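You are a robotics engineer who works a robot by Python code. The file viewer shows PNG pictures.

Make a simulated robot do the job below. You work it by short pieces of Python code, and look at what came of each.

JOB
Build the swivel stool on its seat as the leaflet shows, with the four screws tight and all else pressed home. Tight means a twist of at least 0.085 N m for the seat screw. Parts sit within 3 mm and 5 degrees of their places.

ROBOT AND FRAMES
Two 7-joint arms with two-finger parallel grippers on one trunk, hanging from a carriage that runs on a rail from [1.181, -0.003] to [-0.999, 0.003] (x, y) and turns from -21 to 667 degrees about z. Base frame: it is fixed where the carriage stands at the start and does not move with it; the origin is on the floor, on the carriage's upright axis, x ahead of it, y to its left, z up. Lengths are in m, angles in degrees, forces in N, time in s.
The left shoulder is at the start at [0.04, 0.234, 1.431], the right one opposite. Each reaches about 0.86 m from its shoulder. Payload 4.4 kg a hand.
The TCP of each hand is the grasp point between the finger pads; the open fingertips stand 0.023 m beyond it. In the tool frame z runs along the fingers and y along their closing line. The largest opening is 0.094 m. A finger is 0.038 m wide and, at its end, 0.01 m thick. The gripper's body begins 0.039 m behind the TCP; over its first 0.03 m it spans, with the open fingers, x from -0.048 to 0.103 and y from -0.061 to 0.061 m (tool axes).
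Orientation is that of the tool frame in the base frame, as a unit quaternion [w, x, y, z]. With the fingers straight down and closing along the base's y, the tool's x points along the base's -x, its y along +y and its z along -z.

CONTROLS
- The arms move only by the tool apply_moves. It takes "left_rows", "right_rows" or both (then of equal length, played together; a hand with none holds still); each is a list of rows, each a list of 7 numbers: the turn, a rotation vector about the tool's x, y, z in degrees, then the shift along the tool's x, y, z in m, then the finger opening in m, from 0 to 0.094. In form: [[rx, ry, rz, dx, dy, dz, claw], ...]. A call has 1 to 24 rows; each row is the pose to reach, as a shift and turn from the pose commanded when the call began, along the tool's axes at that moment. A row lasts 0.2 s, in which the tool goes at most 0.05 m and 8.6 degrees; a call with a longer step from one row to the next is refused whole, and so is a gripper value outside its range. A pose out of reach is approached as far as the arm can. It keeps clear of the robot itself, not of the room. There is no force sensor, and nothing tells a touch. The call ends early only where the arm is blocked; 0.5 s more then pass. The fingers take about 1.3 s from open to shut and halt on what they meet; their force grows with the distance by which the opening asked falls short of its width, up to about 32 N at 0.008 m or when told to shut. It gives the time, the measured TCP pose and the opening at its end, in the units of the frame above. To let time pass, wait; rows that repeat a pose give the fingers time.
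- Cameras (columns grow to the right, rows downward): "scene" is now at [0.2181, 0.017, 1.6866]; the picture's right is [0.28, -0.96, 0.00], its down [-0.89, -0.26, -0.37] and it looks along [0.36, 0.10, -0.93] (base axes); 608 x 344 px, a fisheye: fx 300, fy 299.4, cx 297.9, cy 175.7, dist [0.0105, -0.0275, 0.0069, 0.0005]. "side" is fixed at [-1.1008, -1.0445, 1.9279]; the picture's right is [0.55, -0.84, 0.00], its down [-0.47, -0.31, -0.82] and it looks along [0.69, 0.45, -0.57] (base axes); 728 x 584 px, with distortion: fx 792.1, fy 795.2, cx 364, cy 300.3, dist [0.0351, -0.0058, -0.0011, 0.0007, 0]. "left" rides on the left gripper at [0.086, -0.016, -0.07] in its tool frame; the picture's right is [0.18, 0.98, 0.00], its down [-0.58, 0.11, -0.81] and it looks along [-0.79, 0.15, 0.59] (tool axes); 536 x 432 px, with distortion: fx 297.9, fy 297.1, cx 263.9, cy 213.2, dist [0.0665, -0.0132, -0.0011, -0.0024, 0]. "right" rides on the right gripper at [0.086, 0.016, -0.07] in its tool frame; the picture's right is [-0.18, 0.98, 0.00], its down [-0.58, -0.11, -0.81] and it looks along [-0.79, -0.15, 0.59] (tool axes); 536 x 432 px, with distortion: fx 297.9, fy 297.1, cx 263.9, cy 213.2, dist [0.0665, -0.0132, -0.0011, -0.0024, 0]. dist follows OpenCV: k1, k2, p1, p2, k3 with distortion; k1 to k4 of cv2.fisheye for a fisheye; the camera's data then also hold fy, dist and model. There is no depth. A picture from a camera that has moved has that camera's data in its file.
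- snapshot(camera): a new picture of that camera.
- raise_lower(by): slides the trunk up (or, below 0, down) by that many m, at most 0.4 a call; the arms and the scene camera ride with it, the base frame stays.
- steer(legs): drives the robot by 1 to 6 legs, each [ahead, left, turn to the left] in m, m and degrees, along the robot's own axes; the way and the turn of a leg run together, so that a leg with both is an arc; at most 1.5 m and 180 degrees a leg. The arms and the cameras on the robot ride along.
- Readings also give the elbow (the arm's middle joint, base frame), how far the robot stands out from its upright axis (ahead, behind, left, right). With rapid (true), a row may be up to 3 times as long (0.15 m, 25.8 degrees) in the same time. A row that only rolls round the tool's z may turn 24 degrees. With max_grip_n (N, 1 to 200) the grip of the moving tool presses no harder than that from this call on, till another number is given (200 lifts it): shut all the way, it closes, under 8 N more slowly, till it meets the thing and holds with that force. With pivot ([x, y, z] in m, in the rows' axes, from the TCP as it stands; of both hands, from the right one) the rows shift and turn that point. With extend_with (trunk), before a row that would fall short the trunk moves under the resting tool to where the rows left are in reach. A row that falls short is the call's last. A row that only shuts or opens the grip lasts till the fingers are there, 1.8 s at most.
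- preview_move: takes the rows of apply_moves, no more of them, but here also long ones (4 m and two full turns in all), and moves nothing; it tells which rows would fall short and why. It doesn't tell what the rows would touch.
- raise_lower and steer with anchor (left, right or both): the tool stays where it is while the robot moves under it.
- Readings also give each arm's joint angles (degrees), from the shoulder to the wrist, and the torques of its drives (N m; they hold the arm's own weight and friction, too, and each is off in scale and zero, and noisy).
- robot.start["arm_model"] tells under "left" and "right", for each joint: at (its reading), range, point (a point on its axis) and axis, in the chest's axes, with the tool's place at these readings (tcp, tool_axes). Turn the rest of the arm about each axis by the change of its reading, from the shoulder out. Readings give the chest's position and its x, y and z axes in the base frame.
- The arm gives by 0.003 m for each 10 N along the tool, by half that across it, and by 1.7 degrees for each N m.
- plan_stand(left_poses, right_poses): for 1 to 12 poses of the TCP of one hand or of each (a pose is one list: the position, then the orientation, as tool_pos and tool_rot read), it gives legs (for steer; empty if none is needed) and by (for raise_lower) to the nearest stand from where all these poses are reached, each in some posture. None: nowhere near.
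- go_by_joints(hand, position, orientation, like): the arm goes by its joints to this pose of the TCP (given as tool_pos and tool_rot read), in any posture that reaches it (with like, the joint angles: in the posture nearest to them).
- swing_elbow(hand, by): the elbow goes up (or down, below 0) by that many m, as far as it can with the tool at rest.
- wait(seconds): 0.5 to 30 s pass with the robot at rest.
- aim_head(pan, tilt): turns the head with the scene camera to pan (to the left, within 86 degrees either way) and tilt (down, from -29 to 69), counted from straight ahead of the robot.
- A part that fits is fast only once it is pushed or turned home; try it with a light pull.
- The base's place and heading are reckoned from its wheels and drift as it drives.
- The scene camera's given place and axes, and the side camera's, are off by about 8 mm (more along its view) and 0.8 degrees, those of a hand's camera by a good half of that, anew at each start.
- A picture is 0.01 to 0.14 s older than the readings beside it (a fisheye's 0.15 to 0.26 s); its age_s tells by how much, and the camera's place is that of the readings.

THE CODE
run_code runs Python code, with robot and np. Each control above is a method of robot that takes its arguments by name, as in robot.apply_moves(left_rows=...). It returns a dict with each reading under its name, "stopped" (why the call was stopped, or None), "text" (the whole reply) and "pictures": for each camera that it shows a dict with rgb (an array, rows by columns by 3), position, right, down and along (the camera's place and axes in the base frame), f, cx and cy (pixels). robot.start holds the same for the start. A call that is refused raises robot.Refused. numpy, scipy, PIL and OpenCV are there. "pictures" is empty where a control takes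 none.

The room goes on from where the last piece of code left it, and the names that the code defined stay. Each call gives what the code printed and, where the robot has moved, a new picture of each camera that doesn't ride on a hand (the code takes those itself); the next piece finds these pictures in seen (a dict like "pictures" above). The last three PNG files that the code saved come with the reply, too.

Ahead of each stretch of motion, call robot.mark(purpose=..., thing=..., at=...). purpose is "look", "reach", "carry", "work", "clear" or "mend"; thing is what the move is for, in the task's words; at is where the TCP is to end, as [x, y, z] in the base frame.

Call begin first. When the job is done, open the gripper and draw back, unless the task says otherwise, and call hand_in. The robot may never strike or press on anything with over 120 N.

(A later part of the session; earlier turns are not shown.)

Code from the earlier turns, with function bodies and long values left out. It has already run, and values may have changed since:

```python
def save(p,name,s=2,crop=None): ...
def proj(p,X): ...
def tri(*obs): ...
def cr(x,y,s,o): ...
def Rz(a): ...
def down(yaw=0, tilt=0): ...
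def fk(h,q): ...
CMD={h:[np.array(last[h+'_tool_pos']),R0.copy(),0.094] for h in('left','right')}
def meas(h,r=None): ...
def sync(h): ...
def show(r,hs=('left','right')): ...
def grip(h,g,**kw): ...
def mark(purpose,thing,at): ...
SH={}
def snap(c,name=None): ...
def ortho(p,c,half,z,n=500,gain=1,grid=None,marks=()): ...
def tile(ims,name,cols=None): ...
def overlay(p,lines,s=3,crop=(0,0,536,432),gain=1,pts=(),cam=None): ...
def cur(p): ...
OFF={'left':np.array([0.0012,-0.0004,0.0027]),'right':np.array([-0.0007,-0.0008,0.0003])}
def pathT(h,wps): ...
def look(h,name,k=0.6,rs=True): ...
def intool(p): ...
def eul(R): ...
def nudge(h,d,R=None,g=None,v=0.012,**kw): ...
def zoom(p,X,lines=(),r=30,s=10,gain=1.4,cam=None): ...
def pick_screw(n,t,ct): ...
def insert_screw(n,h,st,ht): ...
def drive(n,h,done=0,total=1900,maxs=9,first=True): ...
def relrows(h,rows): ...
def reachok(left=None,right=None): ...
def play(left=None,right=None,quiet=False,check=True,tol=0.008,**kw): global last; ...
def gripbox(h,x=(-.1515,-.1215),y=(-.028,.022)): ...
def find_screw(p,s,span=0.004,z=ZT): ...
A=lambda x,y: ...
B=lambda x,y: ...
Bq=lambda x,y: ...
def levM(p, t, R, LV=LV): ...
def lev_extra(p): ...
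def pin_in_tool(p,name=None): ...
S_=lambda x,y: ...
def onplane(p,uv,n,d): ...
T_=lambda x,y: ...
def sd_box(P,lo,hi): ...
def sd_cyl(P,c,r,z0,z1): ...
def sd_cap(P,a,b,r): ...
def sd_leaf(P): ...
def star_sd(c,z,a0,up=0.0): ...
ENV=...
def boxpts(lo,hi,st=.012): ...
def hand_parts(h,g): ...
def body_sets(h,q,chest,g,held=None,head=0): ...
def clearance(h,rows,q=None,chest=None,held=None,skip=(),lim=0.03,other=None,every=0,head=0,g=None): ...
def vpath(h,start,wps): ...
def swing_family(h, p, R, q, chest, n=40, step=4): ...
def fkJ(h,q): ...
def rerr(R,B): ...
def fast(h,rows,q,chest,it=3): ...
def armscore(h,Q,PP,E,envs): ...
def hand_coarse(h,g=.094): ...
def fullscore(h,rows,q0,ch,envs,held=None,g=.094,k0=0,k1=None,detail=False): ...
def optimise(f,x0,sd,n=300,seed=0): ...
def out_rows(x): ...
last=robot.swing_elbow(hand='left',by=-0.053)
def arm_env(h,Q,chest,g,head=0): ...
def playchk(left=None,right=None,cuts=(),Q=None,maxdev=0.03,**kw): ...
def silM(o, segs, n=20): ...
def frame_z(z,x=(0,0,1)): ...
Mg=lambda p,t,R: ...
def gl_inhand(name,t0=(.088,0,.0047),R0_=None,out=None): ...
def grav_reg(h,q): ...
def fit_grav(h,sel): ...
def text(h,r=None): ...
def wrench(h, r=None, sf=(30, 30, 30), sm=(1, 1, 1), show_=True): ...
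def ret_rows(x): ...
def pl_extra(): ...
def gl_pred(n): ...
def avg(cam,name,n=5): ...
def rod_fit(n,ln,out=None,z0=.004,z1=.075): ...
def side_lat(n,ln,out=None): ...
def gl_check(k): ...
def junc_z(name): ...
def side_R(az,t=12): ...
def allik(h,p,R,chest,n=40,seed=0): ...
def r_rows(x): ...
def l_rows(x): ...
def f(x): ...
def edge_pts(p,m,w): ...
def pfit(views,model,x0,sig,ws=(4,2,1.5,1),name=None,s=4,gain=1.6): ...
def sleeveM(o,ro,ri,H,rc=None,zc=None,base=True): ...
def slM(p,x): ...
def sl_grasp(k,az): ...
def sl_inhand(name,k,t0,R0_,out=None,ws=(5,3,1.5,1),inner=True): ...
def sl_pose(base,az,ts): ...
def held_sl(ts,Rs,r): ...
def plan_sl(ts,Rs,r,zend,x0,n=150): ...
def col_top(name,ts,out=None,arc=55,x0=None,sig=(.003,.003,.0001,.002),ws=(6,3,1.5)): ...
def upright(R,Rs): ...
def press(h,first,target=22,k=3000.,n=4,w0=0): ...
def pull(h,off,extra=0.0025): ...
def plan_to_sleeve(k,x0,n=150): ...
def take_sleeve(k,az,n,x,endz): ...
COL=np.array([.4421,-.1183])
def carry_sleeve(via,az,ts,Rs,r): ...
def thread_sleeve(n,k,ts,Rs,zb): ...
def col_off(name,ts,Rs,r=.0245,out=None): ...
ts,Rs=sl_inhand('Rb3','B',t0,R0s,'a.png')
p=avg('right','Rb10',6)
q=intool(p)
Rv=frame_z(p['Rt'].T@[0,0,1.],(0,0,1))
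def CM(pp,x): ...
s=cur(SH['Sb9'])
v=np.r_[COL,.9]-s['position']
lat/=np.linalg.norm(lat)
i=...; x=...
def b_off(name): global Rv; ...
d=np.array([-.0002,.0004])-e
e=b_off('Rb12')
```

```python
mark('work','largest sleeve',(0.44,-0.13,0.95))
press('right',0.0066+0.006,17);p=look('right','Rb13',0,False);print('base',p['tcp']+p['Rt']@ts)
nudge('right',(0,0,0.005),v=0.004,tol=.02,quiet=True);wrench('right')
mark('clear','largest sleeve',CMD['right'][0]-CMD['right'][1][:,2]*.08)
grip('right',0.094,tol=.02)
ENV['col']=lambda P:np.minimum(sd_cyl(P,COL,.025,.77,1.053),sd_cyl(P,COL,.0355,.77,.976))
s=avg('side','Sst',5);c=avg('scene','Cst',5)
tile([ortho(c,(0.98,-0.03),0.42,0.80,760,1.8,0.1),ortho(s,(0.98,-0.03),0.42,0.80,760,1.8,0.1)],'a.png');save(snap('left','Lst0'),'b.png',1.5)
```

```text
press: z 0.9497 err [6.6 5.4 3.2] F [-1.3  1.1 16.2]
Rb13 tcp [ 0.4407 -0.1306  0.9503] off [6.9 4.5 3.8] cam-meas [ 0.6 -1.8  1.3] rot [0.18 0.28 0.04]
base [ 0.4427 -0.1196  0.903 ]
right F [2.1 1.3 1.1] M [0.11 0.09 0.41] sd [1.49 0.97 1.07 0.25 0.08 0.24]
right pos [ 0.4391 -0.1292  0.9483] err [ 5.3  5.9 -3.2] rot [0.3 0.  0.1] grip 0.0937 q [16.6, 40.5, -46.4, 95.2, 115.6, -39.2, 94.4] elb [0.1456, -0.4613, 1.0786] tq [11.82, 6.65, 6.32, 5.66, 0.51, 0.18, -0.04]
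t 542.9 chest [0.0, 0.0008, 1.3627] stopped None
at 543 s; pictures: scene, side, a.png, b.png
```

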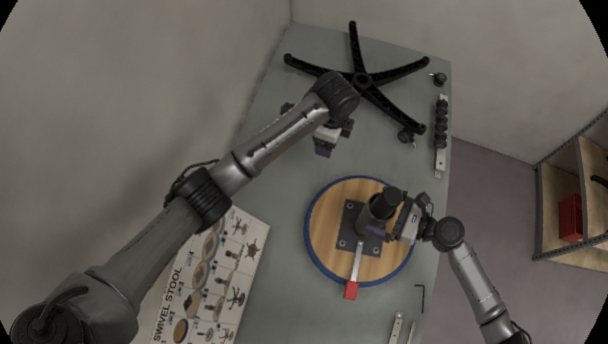

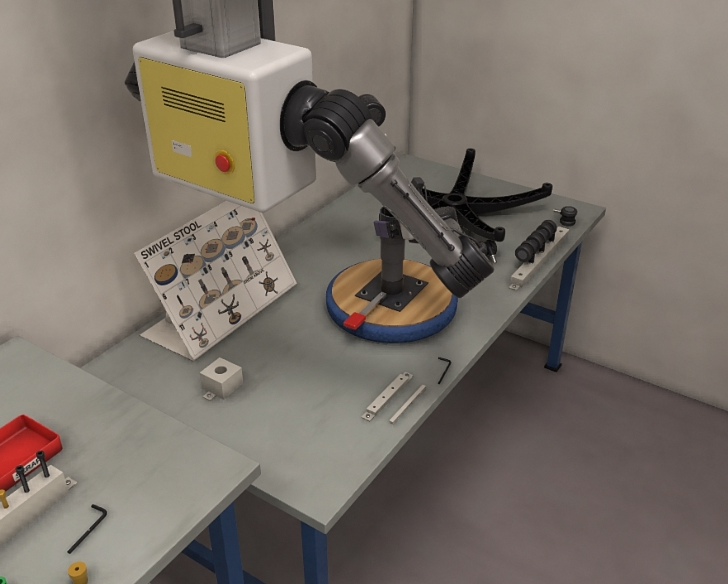

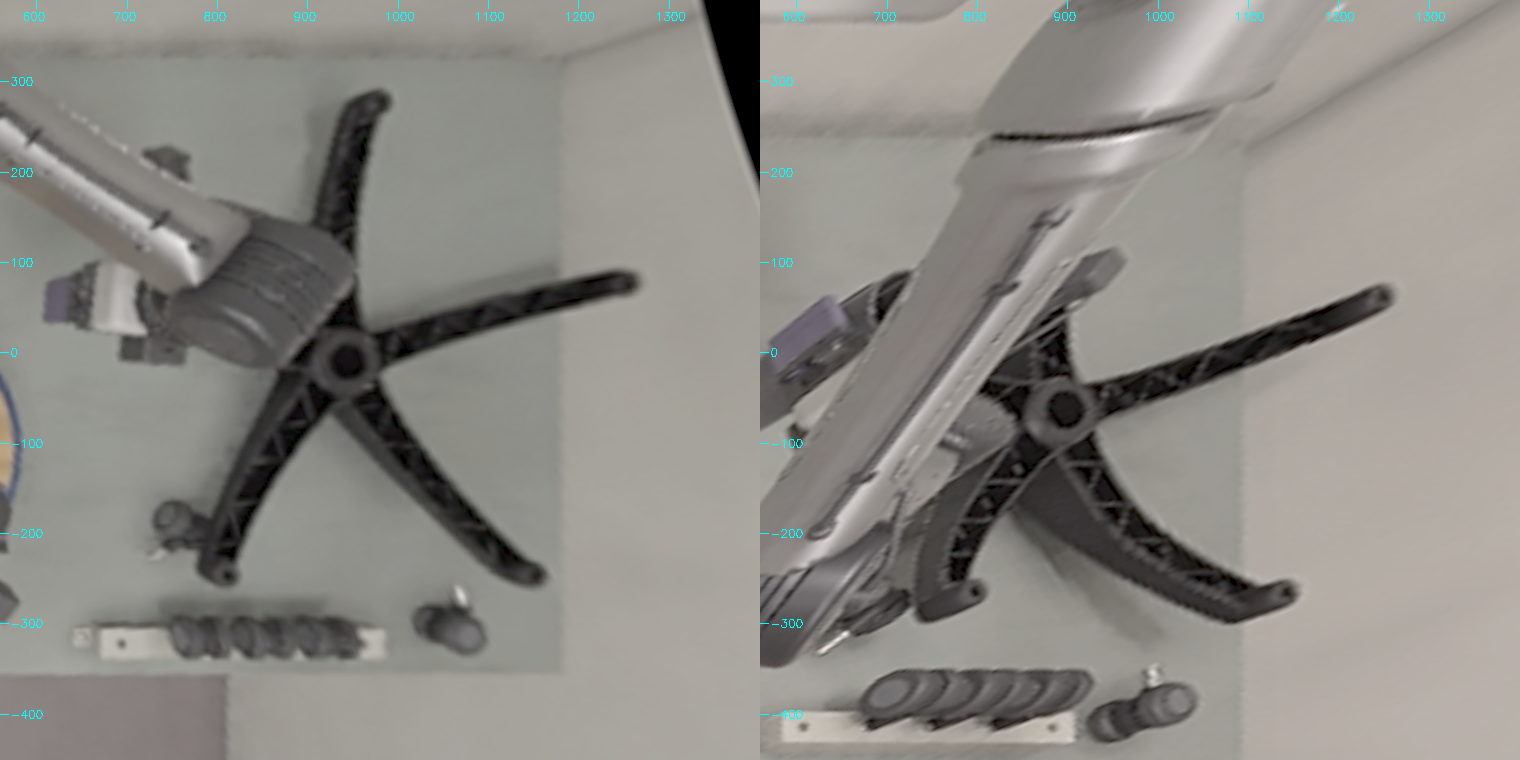

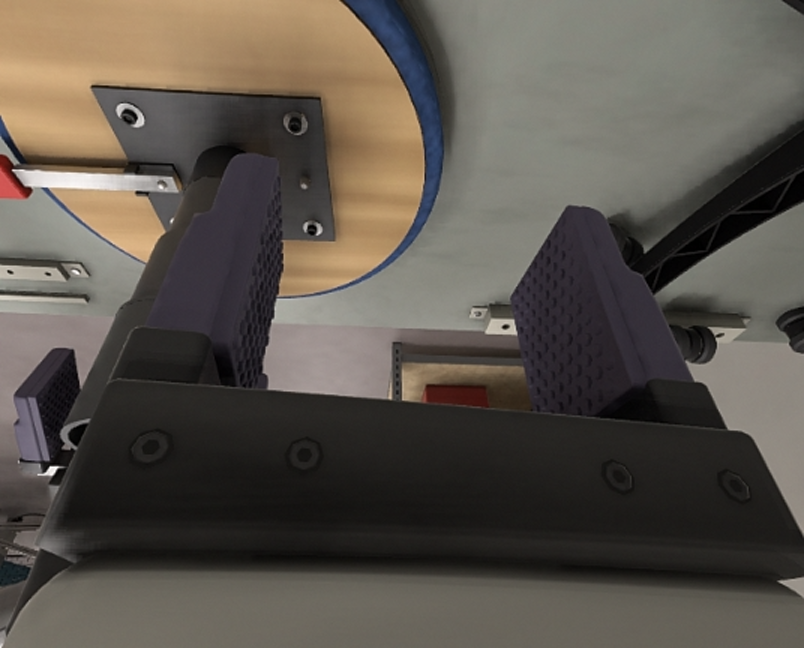

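```python
sS=cur(SH['Sl']);cS=cur(SH['Cst']);c1=cur(SH['C1'])
U=lambda x,y:cr(x,y,6,(360,135))
def from_ortho(p,px,py,z): 
    X=np.array([0.98-0.42+px/759*.84,-0.03+0.42-py/759*.84,z]);return proj(p,X)
pairs={'hub':(U(570,378),(346,360)),'t12':(U(664,93),(630,280)),'t300':(U(1125,299),(537,573)),'t228':(U(840,563),(227,575)),'t84':(U(112,178),(381,99))}
TRI={}
for k,(a,b) in pairs.items(): TRI[k],e=tri((sS,a),(cS,from_ortho(cS,*b,.80)));print(k,TRI[k],e)
t156=tri((cur(SH['Rc4']),(873/2,189/2)),(cur(SH['Rb5']),(970/2,22/2)),(cur(SH['Rl17']),(837/2,437/2)),(cur(SH['Rg1']),(196/2,230/2)));print('t156',t156)
P=np.array([TRI['t12'],TRI['t84'],t156[0],TRI['t228'],TRI['t300']]);c=P.mean(0);print('centre',c,'radii',np.linalg.norm((P-c)[:,:2],axis=1),'az',np.degrees(np.arctan2(*(P-c)[:,[1,0]].T)))
tile([overlay(SH['Rc4'],[],6,(410,75,536,140),2.2),overlay(SH['Rb5'],[],8,(445,0,536,70),2.2),overlay(SH['Rg1'],[],6,(0,50,125,180),2.2),overlay(SH['Sl'],[],9,(375,180,465,235),2.2)],'a.png',2)
```

```text
hub [ 0.9983 -0.0119  0.7412] [0.003 0.003]
t12 [1.2865 0.0813 0.7784] [0.0012 0.0012]
t300 [ 1.1796 -0.2514  0.7796] [0.0013 0.0013]
t228 [ 0.824  -0.2523  0.7844] [0.0013 0.0013]
t84 [1.0008 0.2849 0.7821] [0.0024 0.0024]
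t156 (array([0.7161, 0.0782, 0.7864]), array([0.0013, 0.0006, 0.001 , 0.0008]))
centre [ 1.0014 -0.0119  0.7822] radii [0.3    0.2967 0.2992 0.2988 0.2986] az [  18.1006   90.1128  162.4738 -126.419   -53.3644]
at 543 s; pictures: a.png
```

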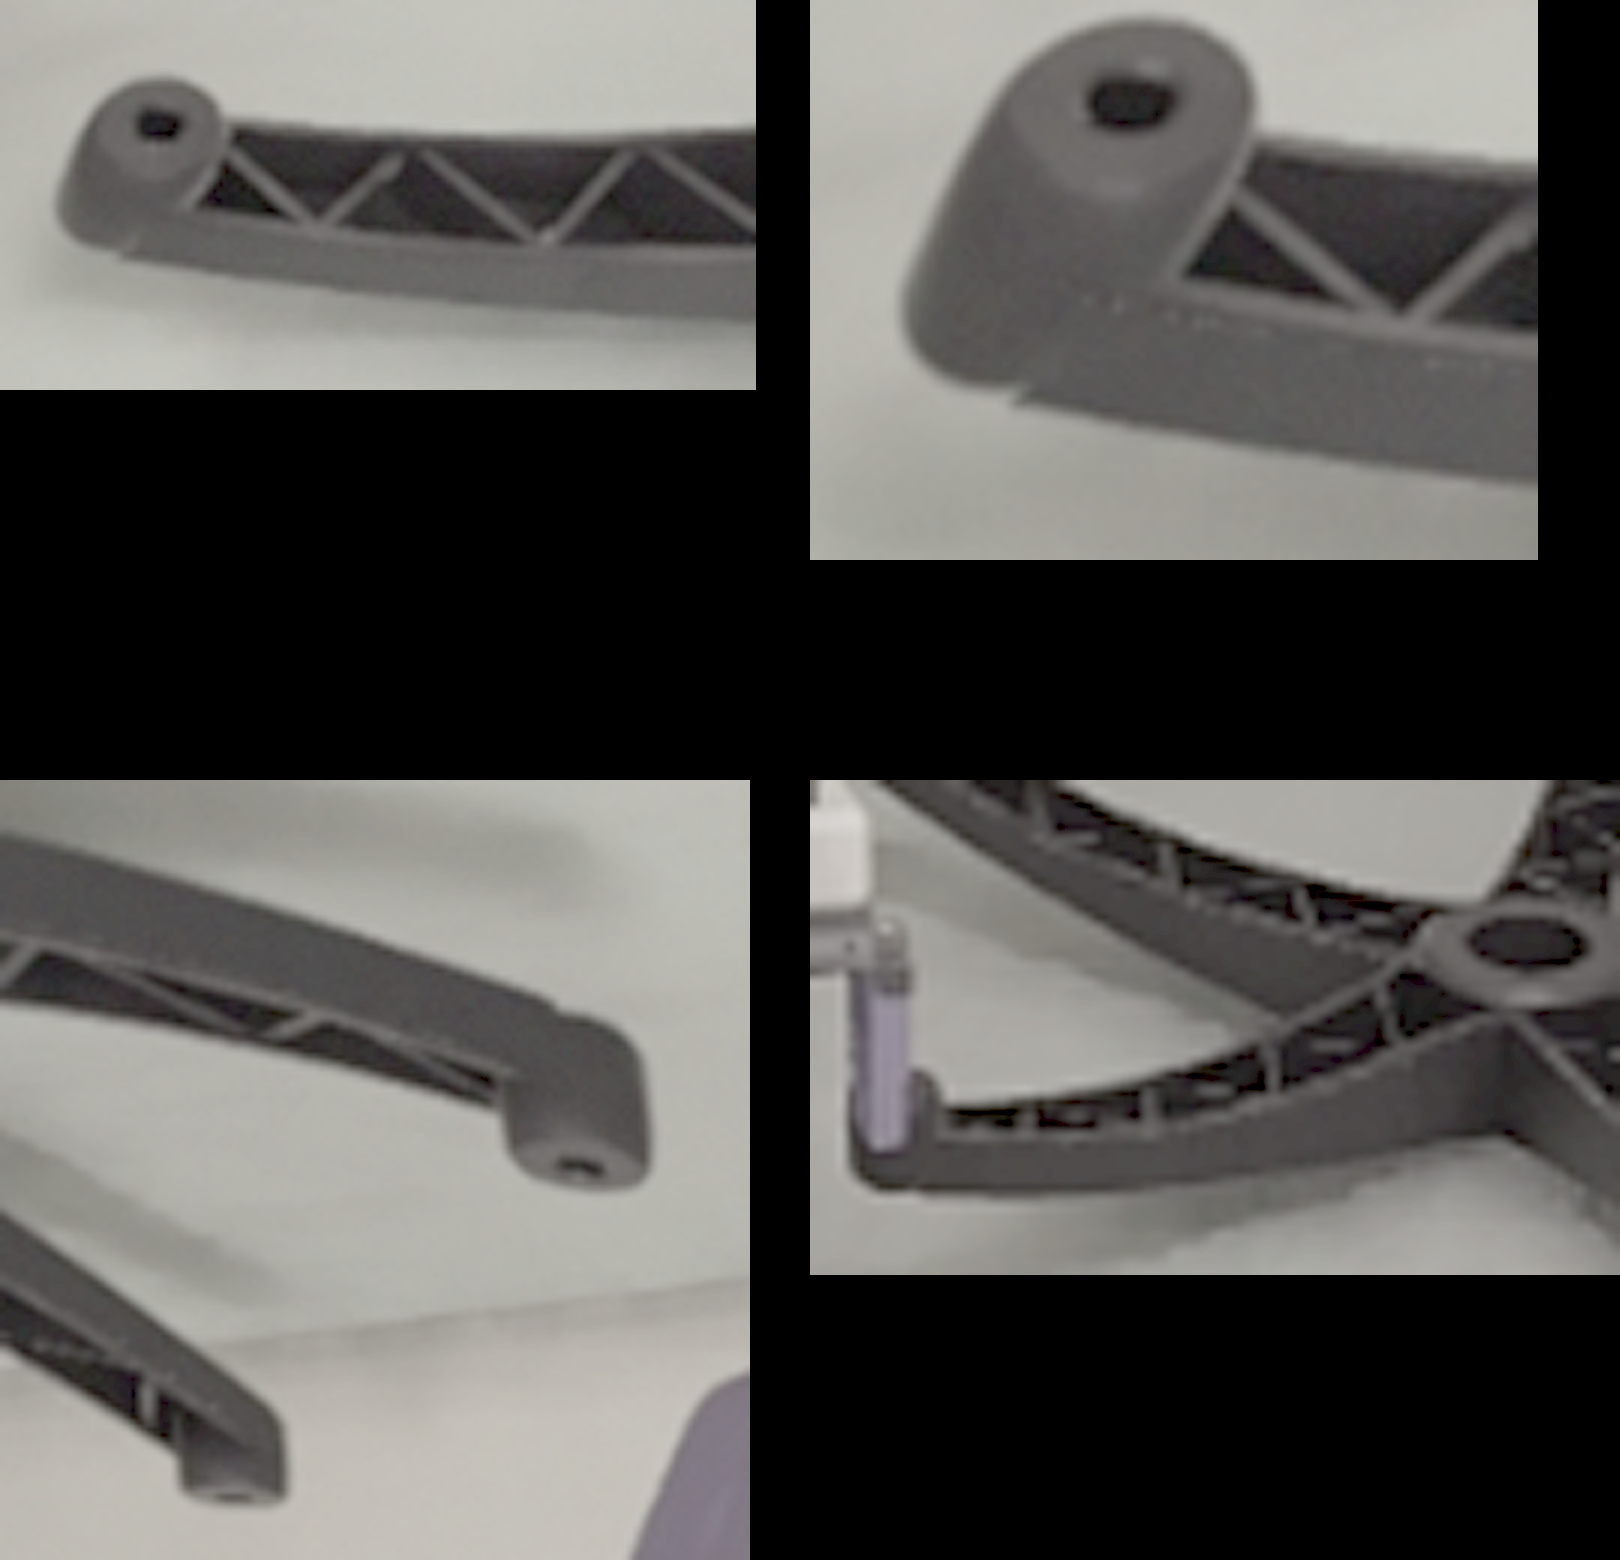

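```python
STC=np.array([1.001,-0.012]);STA=18.2;RGR=0.11
ENV['star']=star_sd(STC,.744,STA);ENV.pop('larm',None)
def star_grips(c,rot,z):
    out={}
    for h,a in (('left',90.2),('right',234.2)):
        a+=rot;out[h]=(np.r_[np.array(c)+RGR*np.array([np.cos(np.radians(a)),np.sin(np.radians(a))]),z],down(a+180),.07)
    return out
Pn=CMD['right'][0]+OFF['right'];Rn=CMD['right'][1];ch=np.array(last['chest position']);qR=np.array(last['right_joint angles']);qL=np.array(last['left_joint angles'])
def r_rows(x): return pathT('right',[(Pn-Rn[:,2]*.085,None,None,.03),(x[0:3],down(x[3],x[4])@Rz(x[5]),None),((.46,-.27,.95),down(54),.07)])
def f(x):
    rows=r_rows(x);return fullscore('right',rows,qR,ch,('col','shelf','seat'),k0=4)-len(rows)*.001
xq,b=optimise(f,[.44,-.27,.97,70,36,90],[.02,.02,.02,10,8,12],120);rr=r_rows(xq);print(b,np.round(xq,3));QR=clearance('right',rr,lim=.04,every=5)
for X in (.1,.25,.4,.5):
    d=np.array([X,0,0]);clearance('right',[(rr[-1][0]+d,rr[-1][1],.07)],QR[-1],ch+d,lim=.07);clearance('left',[(CMD['left'][0]+d,CMD['left'][1],.07)],qL,ch+d,lim=.07)
c2=np.array([.5,0,1.262]);d=c2-ch;G0=star_grips(STC,0,.80);G1=star_grips(STC,0,.725);QQ={}
for h,st_,q in (('left',(CMD['left'][0]+d,CMD['left'][1],.07),qL),('right',(rr[-1][0]+d,rr[-1][1],.07),QR[-1])):
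    rows=vpath(h,st_,[G0[h],G1[h]]);Q=clearance(h,rows,q,c2,lim=.05,skip=('star','bench'))
    c3=c2+[0,0,.37];rows=[star_grips(STC+np.array([0,-.106])*s,20*s,1.095+.03*min(1,3*s))[h] for s in np.linspace(0,1,8)]+[star_grips(STC+[0,-.106],20,z)[h] for z in(1.1,1.07,1.035)]
    Q=clearance(h,rows,Q[-1],c3,lim=.06,skip=('star',))
```

```text
0.06392042986401428 [ 0.464 -0.282  0.969 82.081 21.709 88.54 ]
4 [ 14.  52. -40.  99. 120. -49.  85.] elb [ 0.12 -0.51  1.13] short 0.0
9 [ 25.  53. -46.  97. 104. -63.  67.] elb [ 0.16 -0.52  1.15] short 0.0
14 [ 32.  54. -51. 100.  84. -68.  49.] elb [ 0.18 -0.52  1.17] short 0.0
19 [ 38.  53. -59. 102.  71. -74.  24.] elb [ 0.2  -0.52  1.18] short 0.0
24 [ 44.  50. -69. 103.  60. -81.  -2.] elb [ 0.23 -0.5   1.18] short 0.0
25 [ 44.  50. -69. 103.  59. -81.  -4.] elb [ 0.23 -0.5   1.18] short 0.0
right 26 rows; end q [ 44.  50. -69. 103.  59. -81.  -4.] elb [ 0.23 -0.5   1.18] short 0.000 margin [77. 66. 78. 41. 41. 34. 78.] max step 6.0
   close: [('finger', 'col', 7, 0), ('cam', 'col', 25, 0), ('body', 'col', 25, 0)]
right 1 rows; end q [ 44.  50. -69. 103.  59. -81.  -4.] elb [ 0.33 -0.5   1.18] short 0.000 margin [110.  73.  78.  41. 105.  34. 168.] max step 0
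   close: []
left 1 rows; end q [  43.    4.  -43.   73.   31. -104.  -56.] elb [0.41 0.24 1.11] short 0.000 margin [109.  27. 104.  71. 133.  11. 116.] max step 0
   close: [('elbow', 'wall', 65, 0)]
right 1 rows; end q [ 44.  50. -69. 103.  59. -81.  -4.] elb [ 0.48 -0.5   1.18] short 0.000 margin [110.  73.  78.  41. 105.  34. 168.] max step 0
   close: []
left 1 rows; end q [  43.    4.  -43.   73.   31. -104.  -56.] elb [0.56 0.24 1.11] short 0.000 margin [109.  27. 104.  71. 133.  11. 116.] max step 0
   close: [('elbow', 'wall', 65, 0)]
right 1 rows; end q [ 44.  50. -69. 103.  59. -81.  -4.] elb [ 0.63 -0.5   1.18] short 0.000 margin [110.  73.  78.  41. 105.  34. 168.] max step 0
   close: []
left 1 rows; end q [  43.    4.  -43.   73.   31. -104.  -56.] elb [0.71 0.24 1.11] short 0.000 margin [109.  27. 104.  71. 133.  11. 116.] max step 0
   close: [('elbow', 'wall', 65, 0)]
right 1 rows; end q [ 44.  50. -69. 103.  59. -81.  -4.] elb [ 0.73 -0.5   1.18] short 0.000 margin [110.  73.  78.  41. 105.  34. 168.] max step 0
   close: []
left 1 rows; end q [  43.    4.  -43.   73.   31. -104.  -56.] elb [0.81 0.24 1.11] short 0.000 margin [109.  27. 104.  71. 133.  11. 116.] max step 0
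   close: [('elbow', 'wall', 65, 0)]
left 7 rows; end q [ 28.  10. -44.  70.  26. -85. -54.] elb [0.73 0.28 0.94] short 0.000 margin [ 94.  28. 103.  62. 133.  12. 117.] max step 6.0
   close: [('elbow', 'wall', 17, 4), ('upper', 'wall', 32, 4)]
left 11 rows; end q [ 26.  -6. -45.  52.  15. -75. -30.] elb [0.72 0.18 1.31] short 0.000 margin [ 91.  17. 102.  50. 138.  22. 118.] max step 9.0
   close: [('elbow', 'wall', 28, 0), ('upper', 'wall', 43, 0)]
right 8 rows; end q [ 39.  24. -78.  84.  44. -76.   7.] elb [ 0.77 -0.36  0.99] short 0.000 margin [105.  47.  69.  41. 106.  31. 163.] max step 6.0
   close: []
right 11 rows; end q [ 39.  31. -80.  69.  53. -60. -30.] elb [ 0.76 -0.4   1.37] short 0.000 margin [105.  47.  67.  54. 110.  39. 142.] max step 8.0
   close: []
at 543 s; pictures: none, as the robot has not moved
```

```python
import inspect
ps=avg('side','a_side',3); pc=avg('scene','a_scene',3)
for i,r_ in enumerate(rr): 
    if i%3==0 or i==len(rr)-1: print(i,np.round(r_[0],3),np.round(eul(r_[1])),round(r_[2],3))
```

```text
0 [ 0.432 -0.144  0.955] [ 79. -72. 179.] 0.094
3 [ 0.419 -0.215  0.977] [ 88. -71. 172.] 0.094
6 [ 0.427 -0.233  0.976] [123. -56. 150.] 0.094
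9 [ 0.437 -0.249  0.975] [141. -39. 146.] 0.094
12 [ 0.446 -0.265  0.974] [155. -21. 149.] 0.094
15 [ 0.456 -0.281  0.972] [168.  -5. 155.] 0.094
18 [ 0.458 -0.284  0.967] [-172.    3.  163.] 0.088
21 [ 0.456 -0.279  0.96 ] [-150.    3.  172.] 0.079
24 [ 0.455 -0.275  0.954] [-128.    0.  179.] 0.071
25 [ 0.454 -0.275  0.953] [-126.    0.  180.] 0.07
at 543 s; pictures: none, as the robot has not moved
```

```python
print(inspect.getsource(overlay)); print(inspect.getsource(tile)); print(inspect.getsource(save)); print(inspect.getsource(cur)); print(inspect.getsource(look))
save(overlay(ps,[],2),'v_side'); save(overlay(pc,[],2.4),'v_scene')
```

```text
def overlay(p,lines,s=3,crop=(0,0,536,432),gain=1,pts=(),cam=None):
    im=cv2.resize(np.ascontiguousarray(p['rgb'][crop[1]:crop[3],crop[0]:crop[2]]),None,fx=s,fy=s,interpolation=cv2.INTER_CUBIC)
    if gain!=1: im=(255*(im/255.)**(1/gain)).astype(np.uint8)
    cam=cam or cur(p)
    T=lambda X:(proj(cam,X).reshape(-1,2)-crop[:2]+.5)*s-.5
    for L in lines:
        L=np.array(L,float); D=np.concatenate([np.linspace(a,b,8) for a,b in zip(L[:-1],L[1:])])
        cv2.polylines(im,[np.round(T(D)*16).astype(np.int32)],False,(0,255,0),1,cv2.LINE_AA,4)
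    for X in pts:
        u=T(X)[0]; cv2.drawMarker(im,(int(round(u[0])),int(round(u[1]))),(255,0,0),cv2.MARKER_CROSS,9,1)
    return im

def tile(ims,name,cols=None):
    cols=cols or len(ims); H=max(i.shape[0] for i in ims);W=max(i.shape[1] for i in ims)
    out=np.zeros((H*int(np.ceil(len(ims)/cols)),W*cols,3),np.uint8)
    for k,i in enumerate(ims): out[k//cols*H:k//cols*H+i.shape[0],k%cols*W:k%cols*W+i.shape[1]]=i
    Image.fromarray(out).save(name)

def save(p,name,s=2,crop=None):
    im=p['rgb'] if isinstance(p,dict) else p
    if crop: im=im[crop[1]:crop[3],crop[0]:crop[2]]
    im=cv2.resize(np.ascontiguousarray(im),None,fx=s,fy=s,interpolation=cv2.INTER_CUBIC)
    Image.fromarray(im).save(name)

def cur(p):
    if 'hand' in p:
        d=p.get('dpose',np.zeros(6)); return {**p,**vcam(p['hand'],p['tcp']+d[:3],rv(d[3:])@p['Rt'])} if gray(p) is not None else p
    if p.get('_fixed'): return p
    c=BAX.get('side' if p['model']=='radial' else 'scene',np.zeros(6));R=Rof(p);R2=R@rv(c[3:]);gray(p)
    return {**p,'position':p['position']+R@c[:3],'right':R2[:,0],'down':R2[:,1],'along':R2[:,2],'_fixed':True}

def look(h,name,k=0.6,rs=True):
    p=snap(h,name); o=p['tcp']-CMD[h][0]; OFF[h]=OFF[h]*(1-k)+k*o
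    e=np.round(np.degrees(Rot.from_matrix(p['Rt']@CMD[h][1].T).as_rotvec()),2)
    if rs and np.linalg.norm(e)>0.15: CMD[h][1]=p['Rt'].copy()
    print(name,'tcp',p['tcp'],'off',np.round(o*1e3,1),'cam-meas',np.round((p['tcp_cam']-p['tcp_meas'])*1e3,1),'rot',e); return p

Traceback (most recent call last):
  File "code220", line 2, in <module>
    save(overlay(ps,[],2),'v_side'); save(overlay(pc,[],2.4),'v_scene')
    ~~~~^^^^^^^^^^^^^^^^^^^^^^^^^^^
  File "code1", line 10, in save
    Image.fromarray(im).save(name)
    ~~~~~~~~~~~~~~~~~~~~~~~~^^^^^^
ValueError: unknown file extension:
at 543 s; pictures: none, as the robot has not moved
```

```python
save(ps,'v_side.png',2); save(pc,'v_scene.png',2.4)
```

```text
at 543 s; pictures: v_side.png, v_scene.png
```

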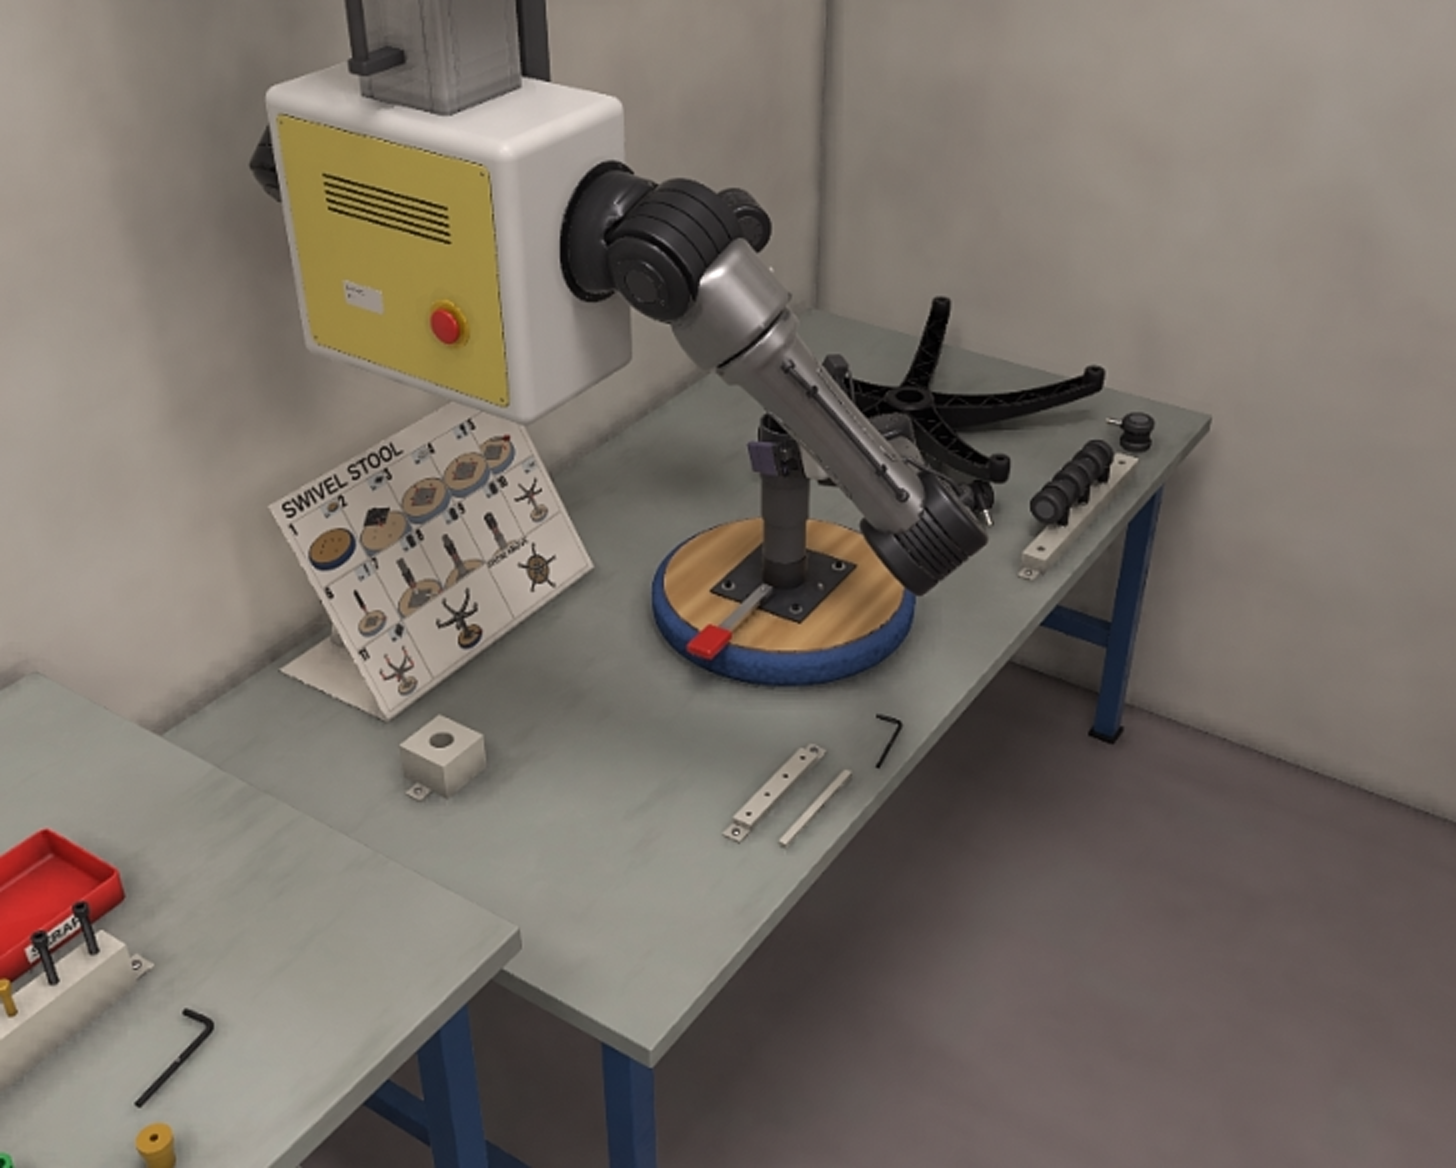

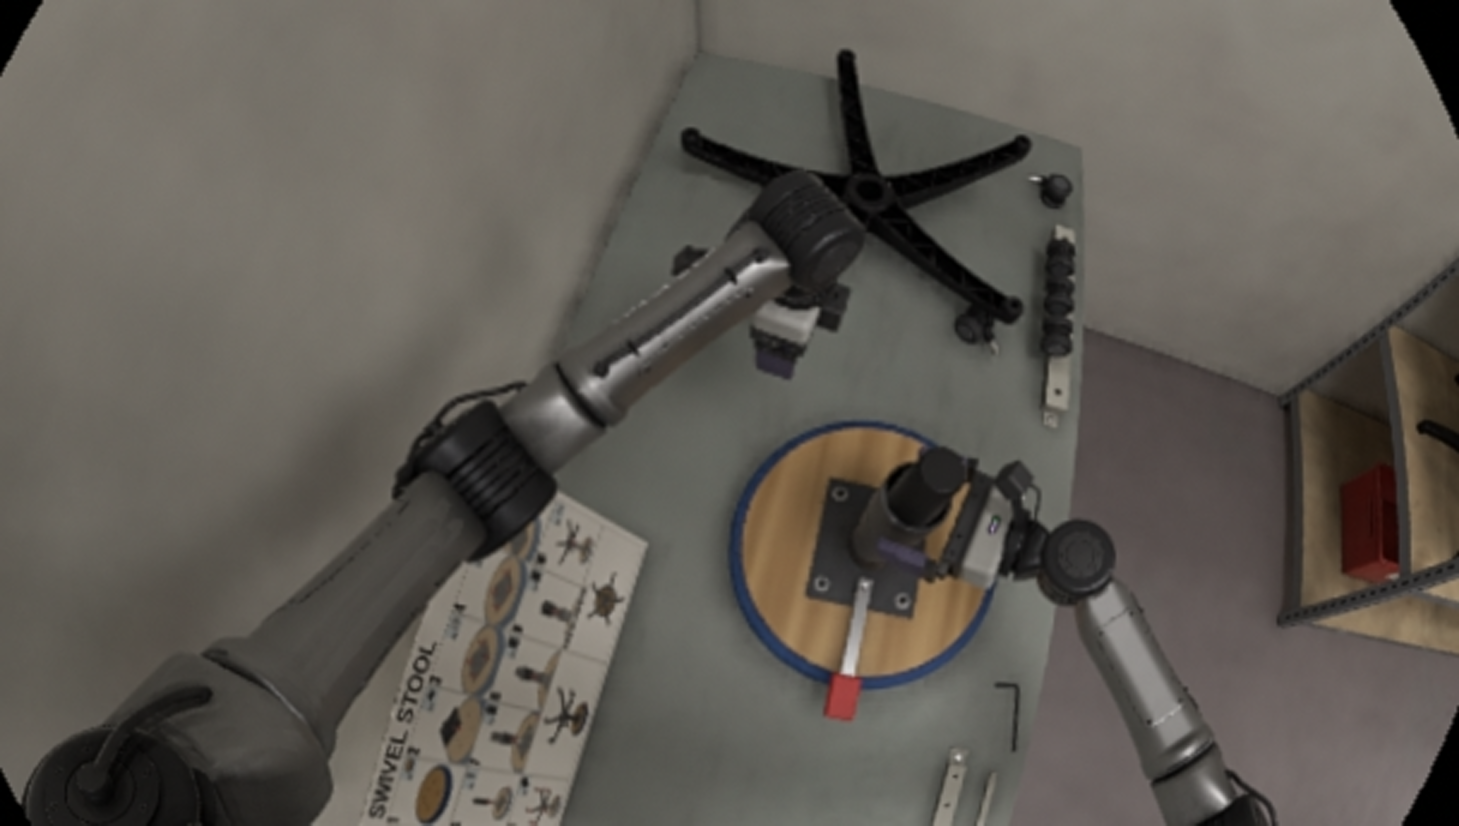

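```python
mark('clear','largest sleeve',(0.46,-0.27,0.95))
playchk(None,rr,cuts=(),Q={'right':QR},tol=0.012)
print(OFF['right'], meas('right')[0]-CMD['right'][0])
```

```text
right pos [ 0.4603 -0.271   0.9497] err [ 5.8  3.6 -3.2] rot [0.4 0.1 0. ] grip 0.0699 q [45.1, 49.2, -70.6, 101.8, 59.4, -80.1, -3.8] elb [0.2365, -0.4976, 1.1843] tq [15.21, 5.55, 7.78, 3.19, -0.19, -0.01, 0.0]
t 549.1 chest [-0.0001, -0.0002, 1.3626] stopped None
row 26 right elbow off prediction 8 mm [45.1, 49.2, -70.6, 101.8, 59.4, -80.1, -3.8]
[ 0.0055  0.0046 -0.0029] [ 0.0058  0.0036 -0.0032]
at 549 s; pictures: scene, side
```

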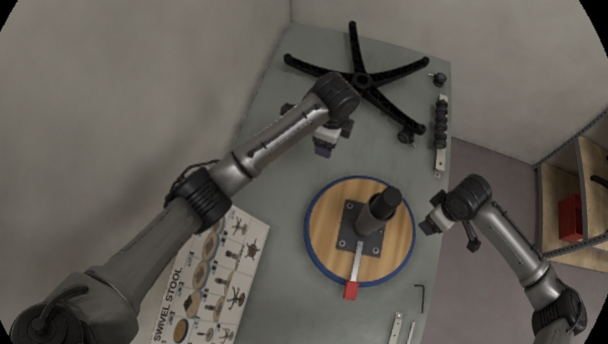

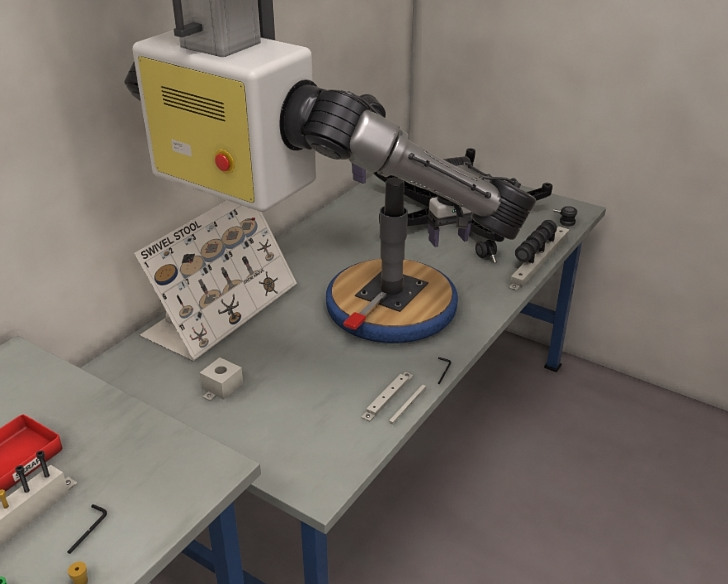

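```python
ref_side=avg('side','ref_side',5); ref_scene=avg('scene','ref_scene',5)
pl=look('left','ref_l'); pr=look('right','ref_r')
tile([pl['rgb'],pr['rgb']],'v_h.png')
ch=np.array([0.5,0,1.2627])
G=star_grips(STC,0,0.80); G2=star_grips(STC,0,0.725)
for h in ('left','right'):
    st=[CMD[h][0]+OFF[h]+[0.5,0,-0.10],CMD[h][1],CMD[h][2]]
    rows=vpath(h,st,[G[h],G2[h]])
    q0=np.array(last[h+'_joint angles'])
    Q=clearance(h,rows,q0,ch,lim=0.06)
```

```text
ref_l tcp [0.5712 0.0418 0.9983] off [ 0.5 -1.5  3.1] cam-meas [-0.8  0.8  0.7] rot [-0.08 -0.28 -0.47]
ref_r tcp [ 0.4607 -0.2714  0.9502] off [ 6.2  3.2 -2.7] cam-meas [ 0.8 -0.7  1.1] rot [ 0.4  -0.04  0.01]
left 7 rows; end q [ 28.  10. -44.  70.  26. -85. -54.] elb [0.73 0.28 0.94] short 0.000 margin [ 94.  28. 103.  62. 133.  11. 117.] max step 6.0
   close: [('cam', 'star', -2, 6), ('body', 'star', 5, 6), ('finger', 'star', 5, 5), ('conn', 'star', 17, 6), ('elbow', 'wall', 17, 4), ('finger', 'bench', 21, 6), ('upper', 'wall', 32, 4), ('wrist', 'star', 50, 6)]
right 8 rows; end q [ 39.  24. -79.  84.  45. -75.   7.] elb [ 0.77 -0.36  0.99] short 0.000 margin [105.  47.  68.  42. 105.  31. 162.] max step 6.0
   close: [('cam', 'star', -2, 7), ('body', 'star', 4, 7), ('finger', 'star', 5, 6), ('conn', 'star', 17, 7), ('finger', 'bench', 21, 7), ('wrist', 'star', 50, 7), ('finger', 'crack', 53, 1)]
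at 549 s; pictures: v_h.png
```

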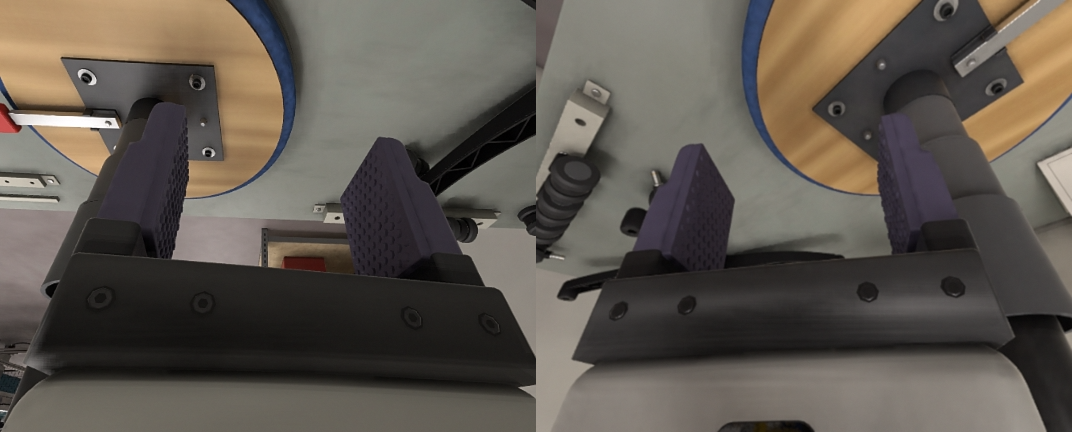

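```python
h='left';p0,R0=meas(h);q0=np.array(last[h+'_joint angles'])
fam=swing_family(h,p0,R0,q0,last['chest position'],n=14,step=4)
for q in fam[::2]:
    el=fk(h,q)[2][3]+np.array(last['chest position'])
    st=[CMD[h][0]+OFF[h]+[0.5,0,-0.10],CMD[h][1],CMD[h][2]]
    rows=vpath(h,st,[G[h],G2[h]])
    sc=fullscore(h,rows,q,ch,['wall','col','leaflet'],g=.07,detail=True)
    print(np.round(q),np.round(el,3),'mar %.0f'%sc[2],{k:round(v*1e3) for k,v in sc[5].items()},np.round(sc[4][-1]))
```

```text
[ 60.  14. -74.  73.  60. -88. -41.] [0.365 0.295 1.185] mar 27 {'wall': -44, 'col': 424, 'leaflet': 300, 'trunk': 209} [ 45.  19. -79.  70.  51. -72. -36.]
[ 57.  13. -69.  73.  56. -91. -42.] [0.358 0.29  1.17 ] mar 24 {'wall': -39, 'col': 417, 'leaflet': 290, 'trunk': 204} [ 42.  18. -73.  70.  47. -74. -39.]
[ 54.  12. -64.  73.  52. -94. -44.] [0.35  0.283 1.157] mar 22 {'wall': -32, 'col': 408, 'leaflet': 280, 'trunk': 199} [ 39.  17. -68.  70.  43. -77. -41.]
[ 52.  10. -59.  73.  47. -96. -47.] [0.343 0.275 1.144] mar 19 {'wall': -24, 'col': 399, 'leaflet': 270, 'trunk': 194} [ 36.  16. -62.  70.  40. -79. -44.]
[ 49.   9. -54.  73.  43. -99. -49.] [0.335 0.266 1.132] mar 17 {'wall': -14, 'col': 389, 'leaflet': 260, 'trunk': 189} [ 33.  15. -57.  70.  36. -81. -46.]
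[  47.    7.  -50.   73.   38. -101.  -52.] [0.327 0.256 1.121] mar 14 {'wall': -3, 'col': 378, 'leaflet': 251, 'trunk': 184} [ 31.  13. -52.  70.  32. -83. -49.]
[  45.    5.  -45.   73.   34. -103.  -54.] [0.319 0.244 1.111] mar 12 {'wall': 10, 'col': 367, 'leaflet': 243, 'trunk': 179} [ 29.  11. -47.  70.  28. -84. -52.]
[  43.    3.  -41.   73.   29. -105.  -57.] [0.311 0.232 1.103] mar 11 {'wall': 24, 'col': 356, 'leaflet': 235, 'trunk': 173} [ 27.   9. -42.  70.  24. -86. -55.]
[  41.    0.  -36.   73.   24. -106.  -61.] [0.304 0.219 1.095] mar 9 {'wall': 38, 'col': 345, 'leaflet': 227, 'trunk': 167} [ 25.   6. -37.  70.  19. -87. -58.]
[  39.   -2.  -32.   73.   19. -107.  -64.] [0.296 0.205 1.09 ] mar 8 {'wall': 54, 'col': 333, 'leaflet': 221, 'trunk': 161} [ 23.   4. -32.  70.  15. -88. -62.]
[  38.   -4.  -28.   73.   14. -108.  -67.] [0.29  0.191 1.085] mar 7 {'wall': 70, 'col': 322, 'leaflet': 215, 'trunk': 155} [ 22.   1. -27.  70.  11. -89. -65.]
[  36.   -7.  -23.   73.    9. -109.  -70.] [0.283 0.176 1.082] mar 6 {'wall': 87, 'col': 310, 'leaflet': 210, 'trunk': 149} [ 20.  -1. -23.  70.   7. -89. -68.]
[  35.  -10.  -19.   73.    4. -109.  -74.] [0.277 0.161 1.08 ] mar 6 {'wall': 105, 'col': 297, 'leaflet': 205, 'trunk': 144} [ 19.  -4. -18.  70.   2. -90. -72.]
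[  35.  -12.  -15.   73.   -2. -109.  -77.] [0.271 0.145 1.08 ] mar 6 {'wall': 122, 'col': 280, 'leaflet': 202, 'trunk': 139} [ 18.  -7. -13.  70.  -2. -90. -75.]
at 549 s; pictures: none, as the robot has not moved
```

```python
def resync(hs=('left','right')):
    for h in hs: sync(h); OFF[h]=np.zeros(3)
def drive(dx,turn=0,**kw):
    global last
    x0=np.array(last['robot x, y, heading']);r=robot.steer(legs=[[dx,0,turn]],**kw);last=r;x1=np.array(r['robot x, y, heading'])
    Z=Rz(x1[2]-x0[2]);an=kw.get('anchor')
    for h in CMD:
        if an not in (h,'both'):
            CMD[h][0]=Z@(CMD[h][0]-[x0[0],x0[1],0])+[x1[0],x1[1],0];CMD[h][1]=Z@CMD[h][1];OFF[h]=Z@OFF[h]
    show(r);print('robot',x1,r['stopped']);return r
mark('reach','star base',G['left'][0])
last=robot.swing_elbow(hand='left',by=-0.018);show(last,('left',));print(last['text'][-300:])
drive(0.5)
```

```text
left pos [0.5717 0.0415 0.9982] err [ 1.  -1.8  3. ] rot [-0.   0.   0.1] grip 0.07 q [40.2, -0.5, -34.3, 73.3, 21.9, -106.8, -61.9] elb [0.3005, 0.2141, 1.0913] tq [20.64, -3.96, 4.11, 6.99, -0.05, -0.14, 0.24]
t 550.0 chest [-0.0001, 0.0002, 1.362] stopped None
w: [0.2414, -0.4995, 1.1799]
trunk travel left (down, up): [-0.499, 0.271]
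robot x, y, heading: [0.0006, -0.0008, 0.0]
stands out: [0.625, 0.094, 0.302, 0.577]
chest position: [-0.0001, 0.0002, 1.362]
chest axes: [[1.0, 0.0, 0.0], [0.0, 1.0, 0.0001], [0.0, -0.0001, 1.0]]
head pan, tilt: [16.3, 68.2]
left pos [1.0825 0.0409 0.9986] err [ 0.5 -3.   3.4] rot [-0.  -0.1  0.2] grip 0.07 q [40.2, -0.4, -34.4, 73.3, 21.9, -106.8, -61.8] elb [0.8108, 0.2099, 1.0936] tq [20.07, -3.87, 4.63, 7.05, -0.1, -0.22, 0.2]
right pos [ 0.9723 -0.2698  0.9491] err [ 6.   4.4 -3.8] rot [-0.   0.1 -0.1] grip 0.0699 q [45.1, 49.1, -70.5, 101.9, 59.3, -80.2, -3.6] elb [0.7495, -0.4953, 1.1824] tq [15.34, 6.58, 7.72, 3.12, -0.11, 0.07, -0.05]
t 553.3 chest [0.5109, -0.0016, 1.3611] stopped None
robot [ 0.512  -0.0012  0.1   ] None
at 553 s; pictures: scene, side
```

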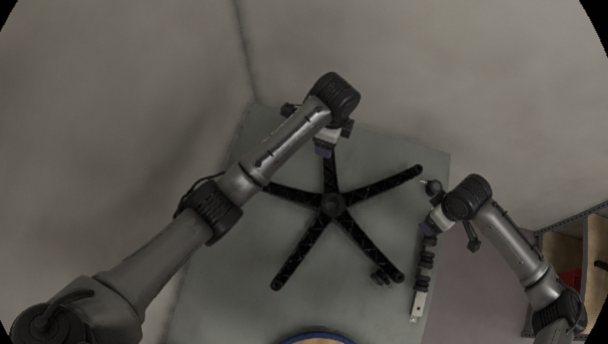

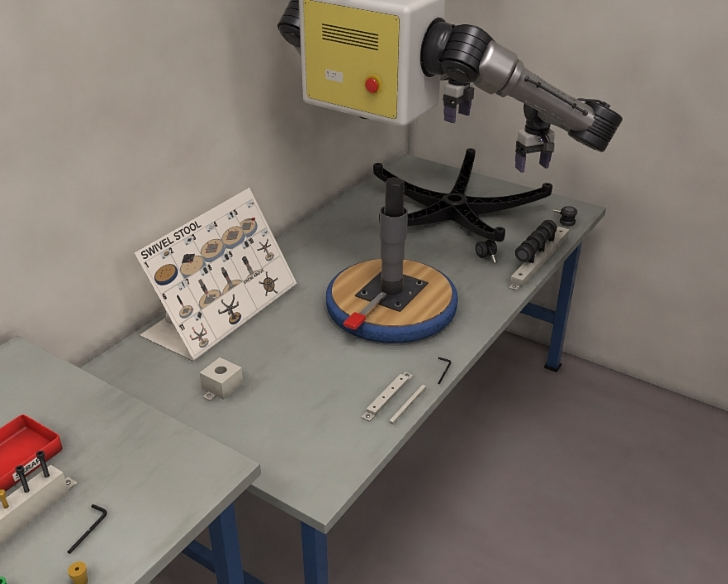

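```python
s1_side=avg('side','s1_side',5); s1_scene=avg('scene','s1_scene',5)
s1l=avg('left','s1l',3); s1r=avg('right','s1r',3)
look('left','s1l_');look('right','s1r_')
save(overlay(s1l,[],2,gain=1.6),'v_l.png',1);save(overlay(s1r,[],2,gain=1.6),'v_r.png',1);save(overlay(s1_scene,[],4,(200,110,500,344),gain=1.6),'v_s.png',1)
```

```text
s1l_ tcp [1.0824 0.0419 0.9989] off [ 0.3 -2.1  3.7] cam-meas [-0.3  1.9  0.6] rot [-0.03  0.02 -0.03]
s1r_ tcp [ 0.9718 -0.2707  0.9498] off [ 5.4  3.5 -3.1] cam-meas [-1.1 -1.7  1.4] rot [-0.12 -0.11  0.02]
at 553 s; pictures: v_l.png, v_r.png, v_s.png
```

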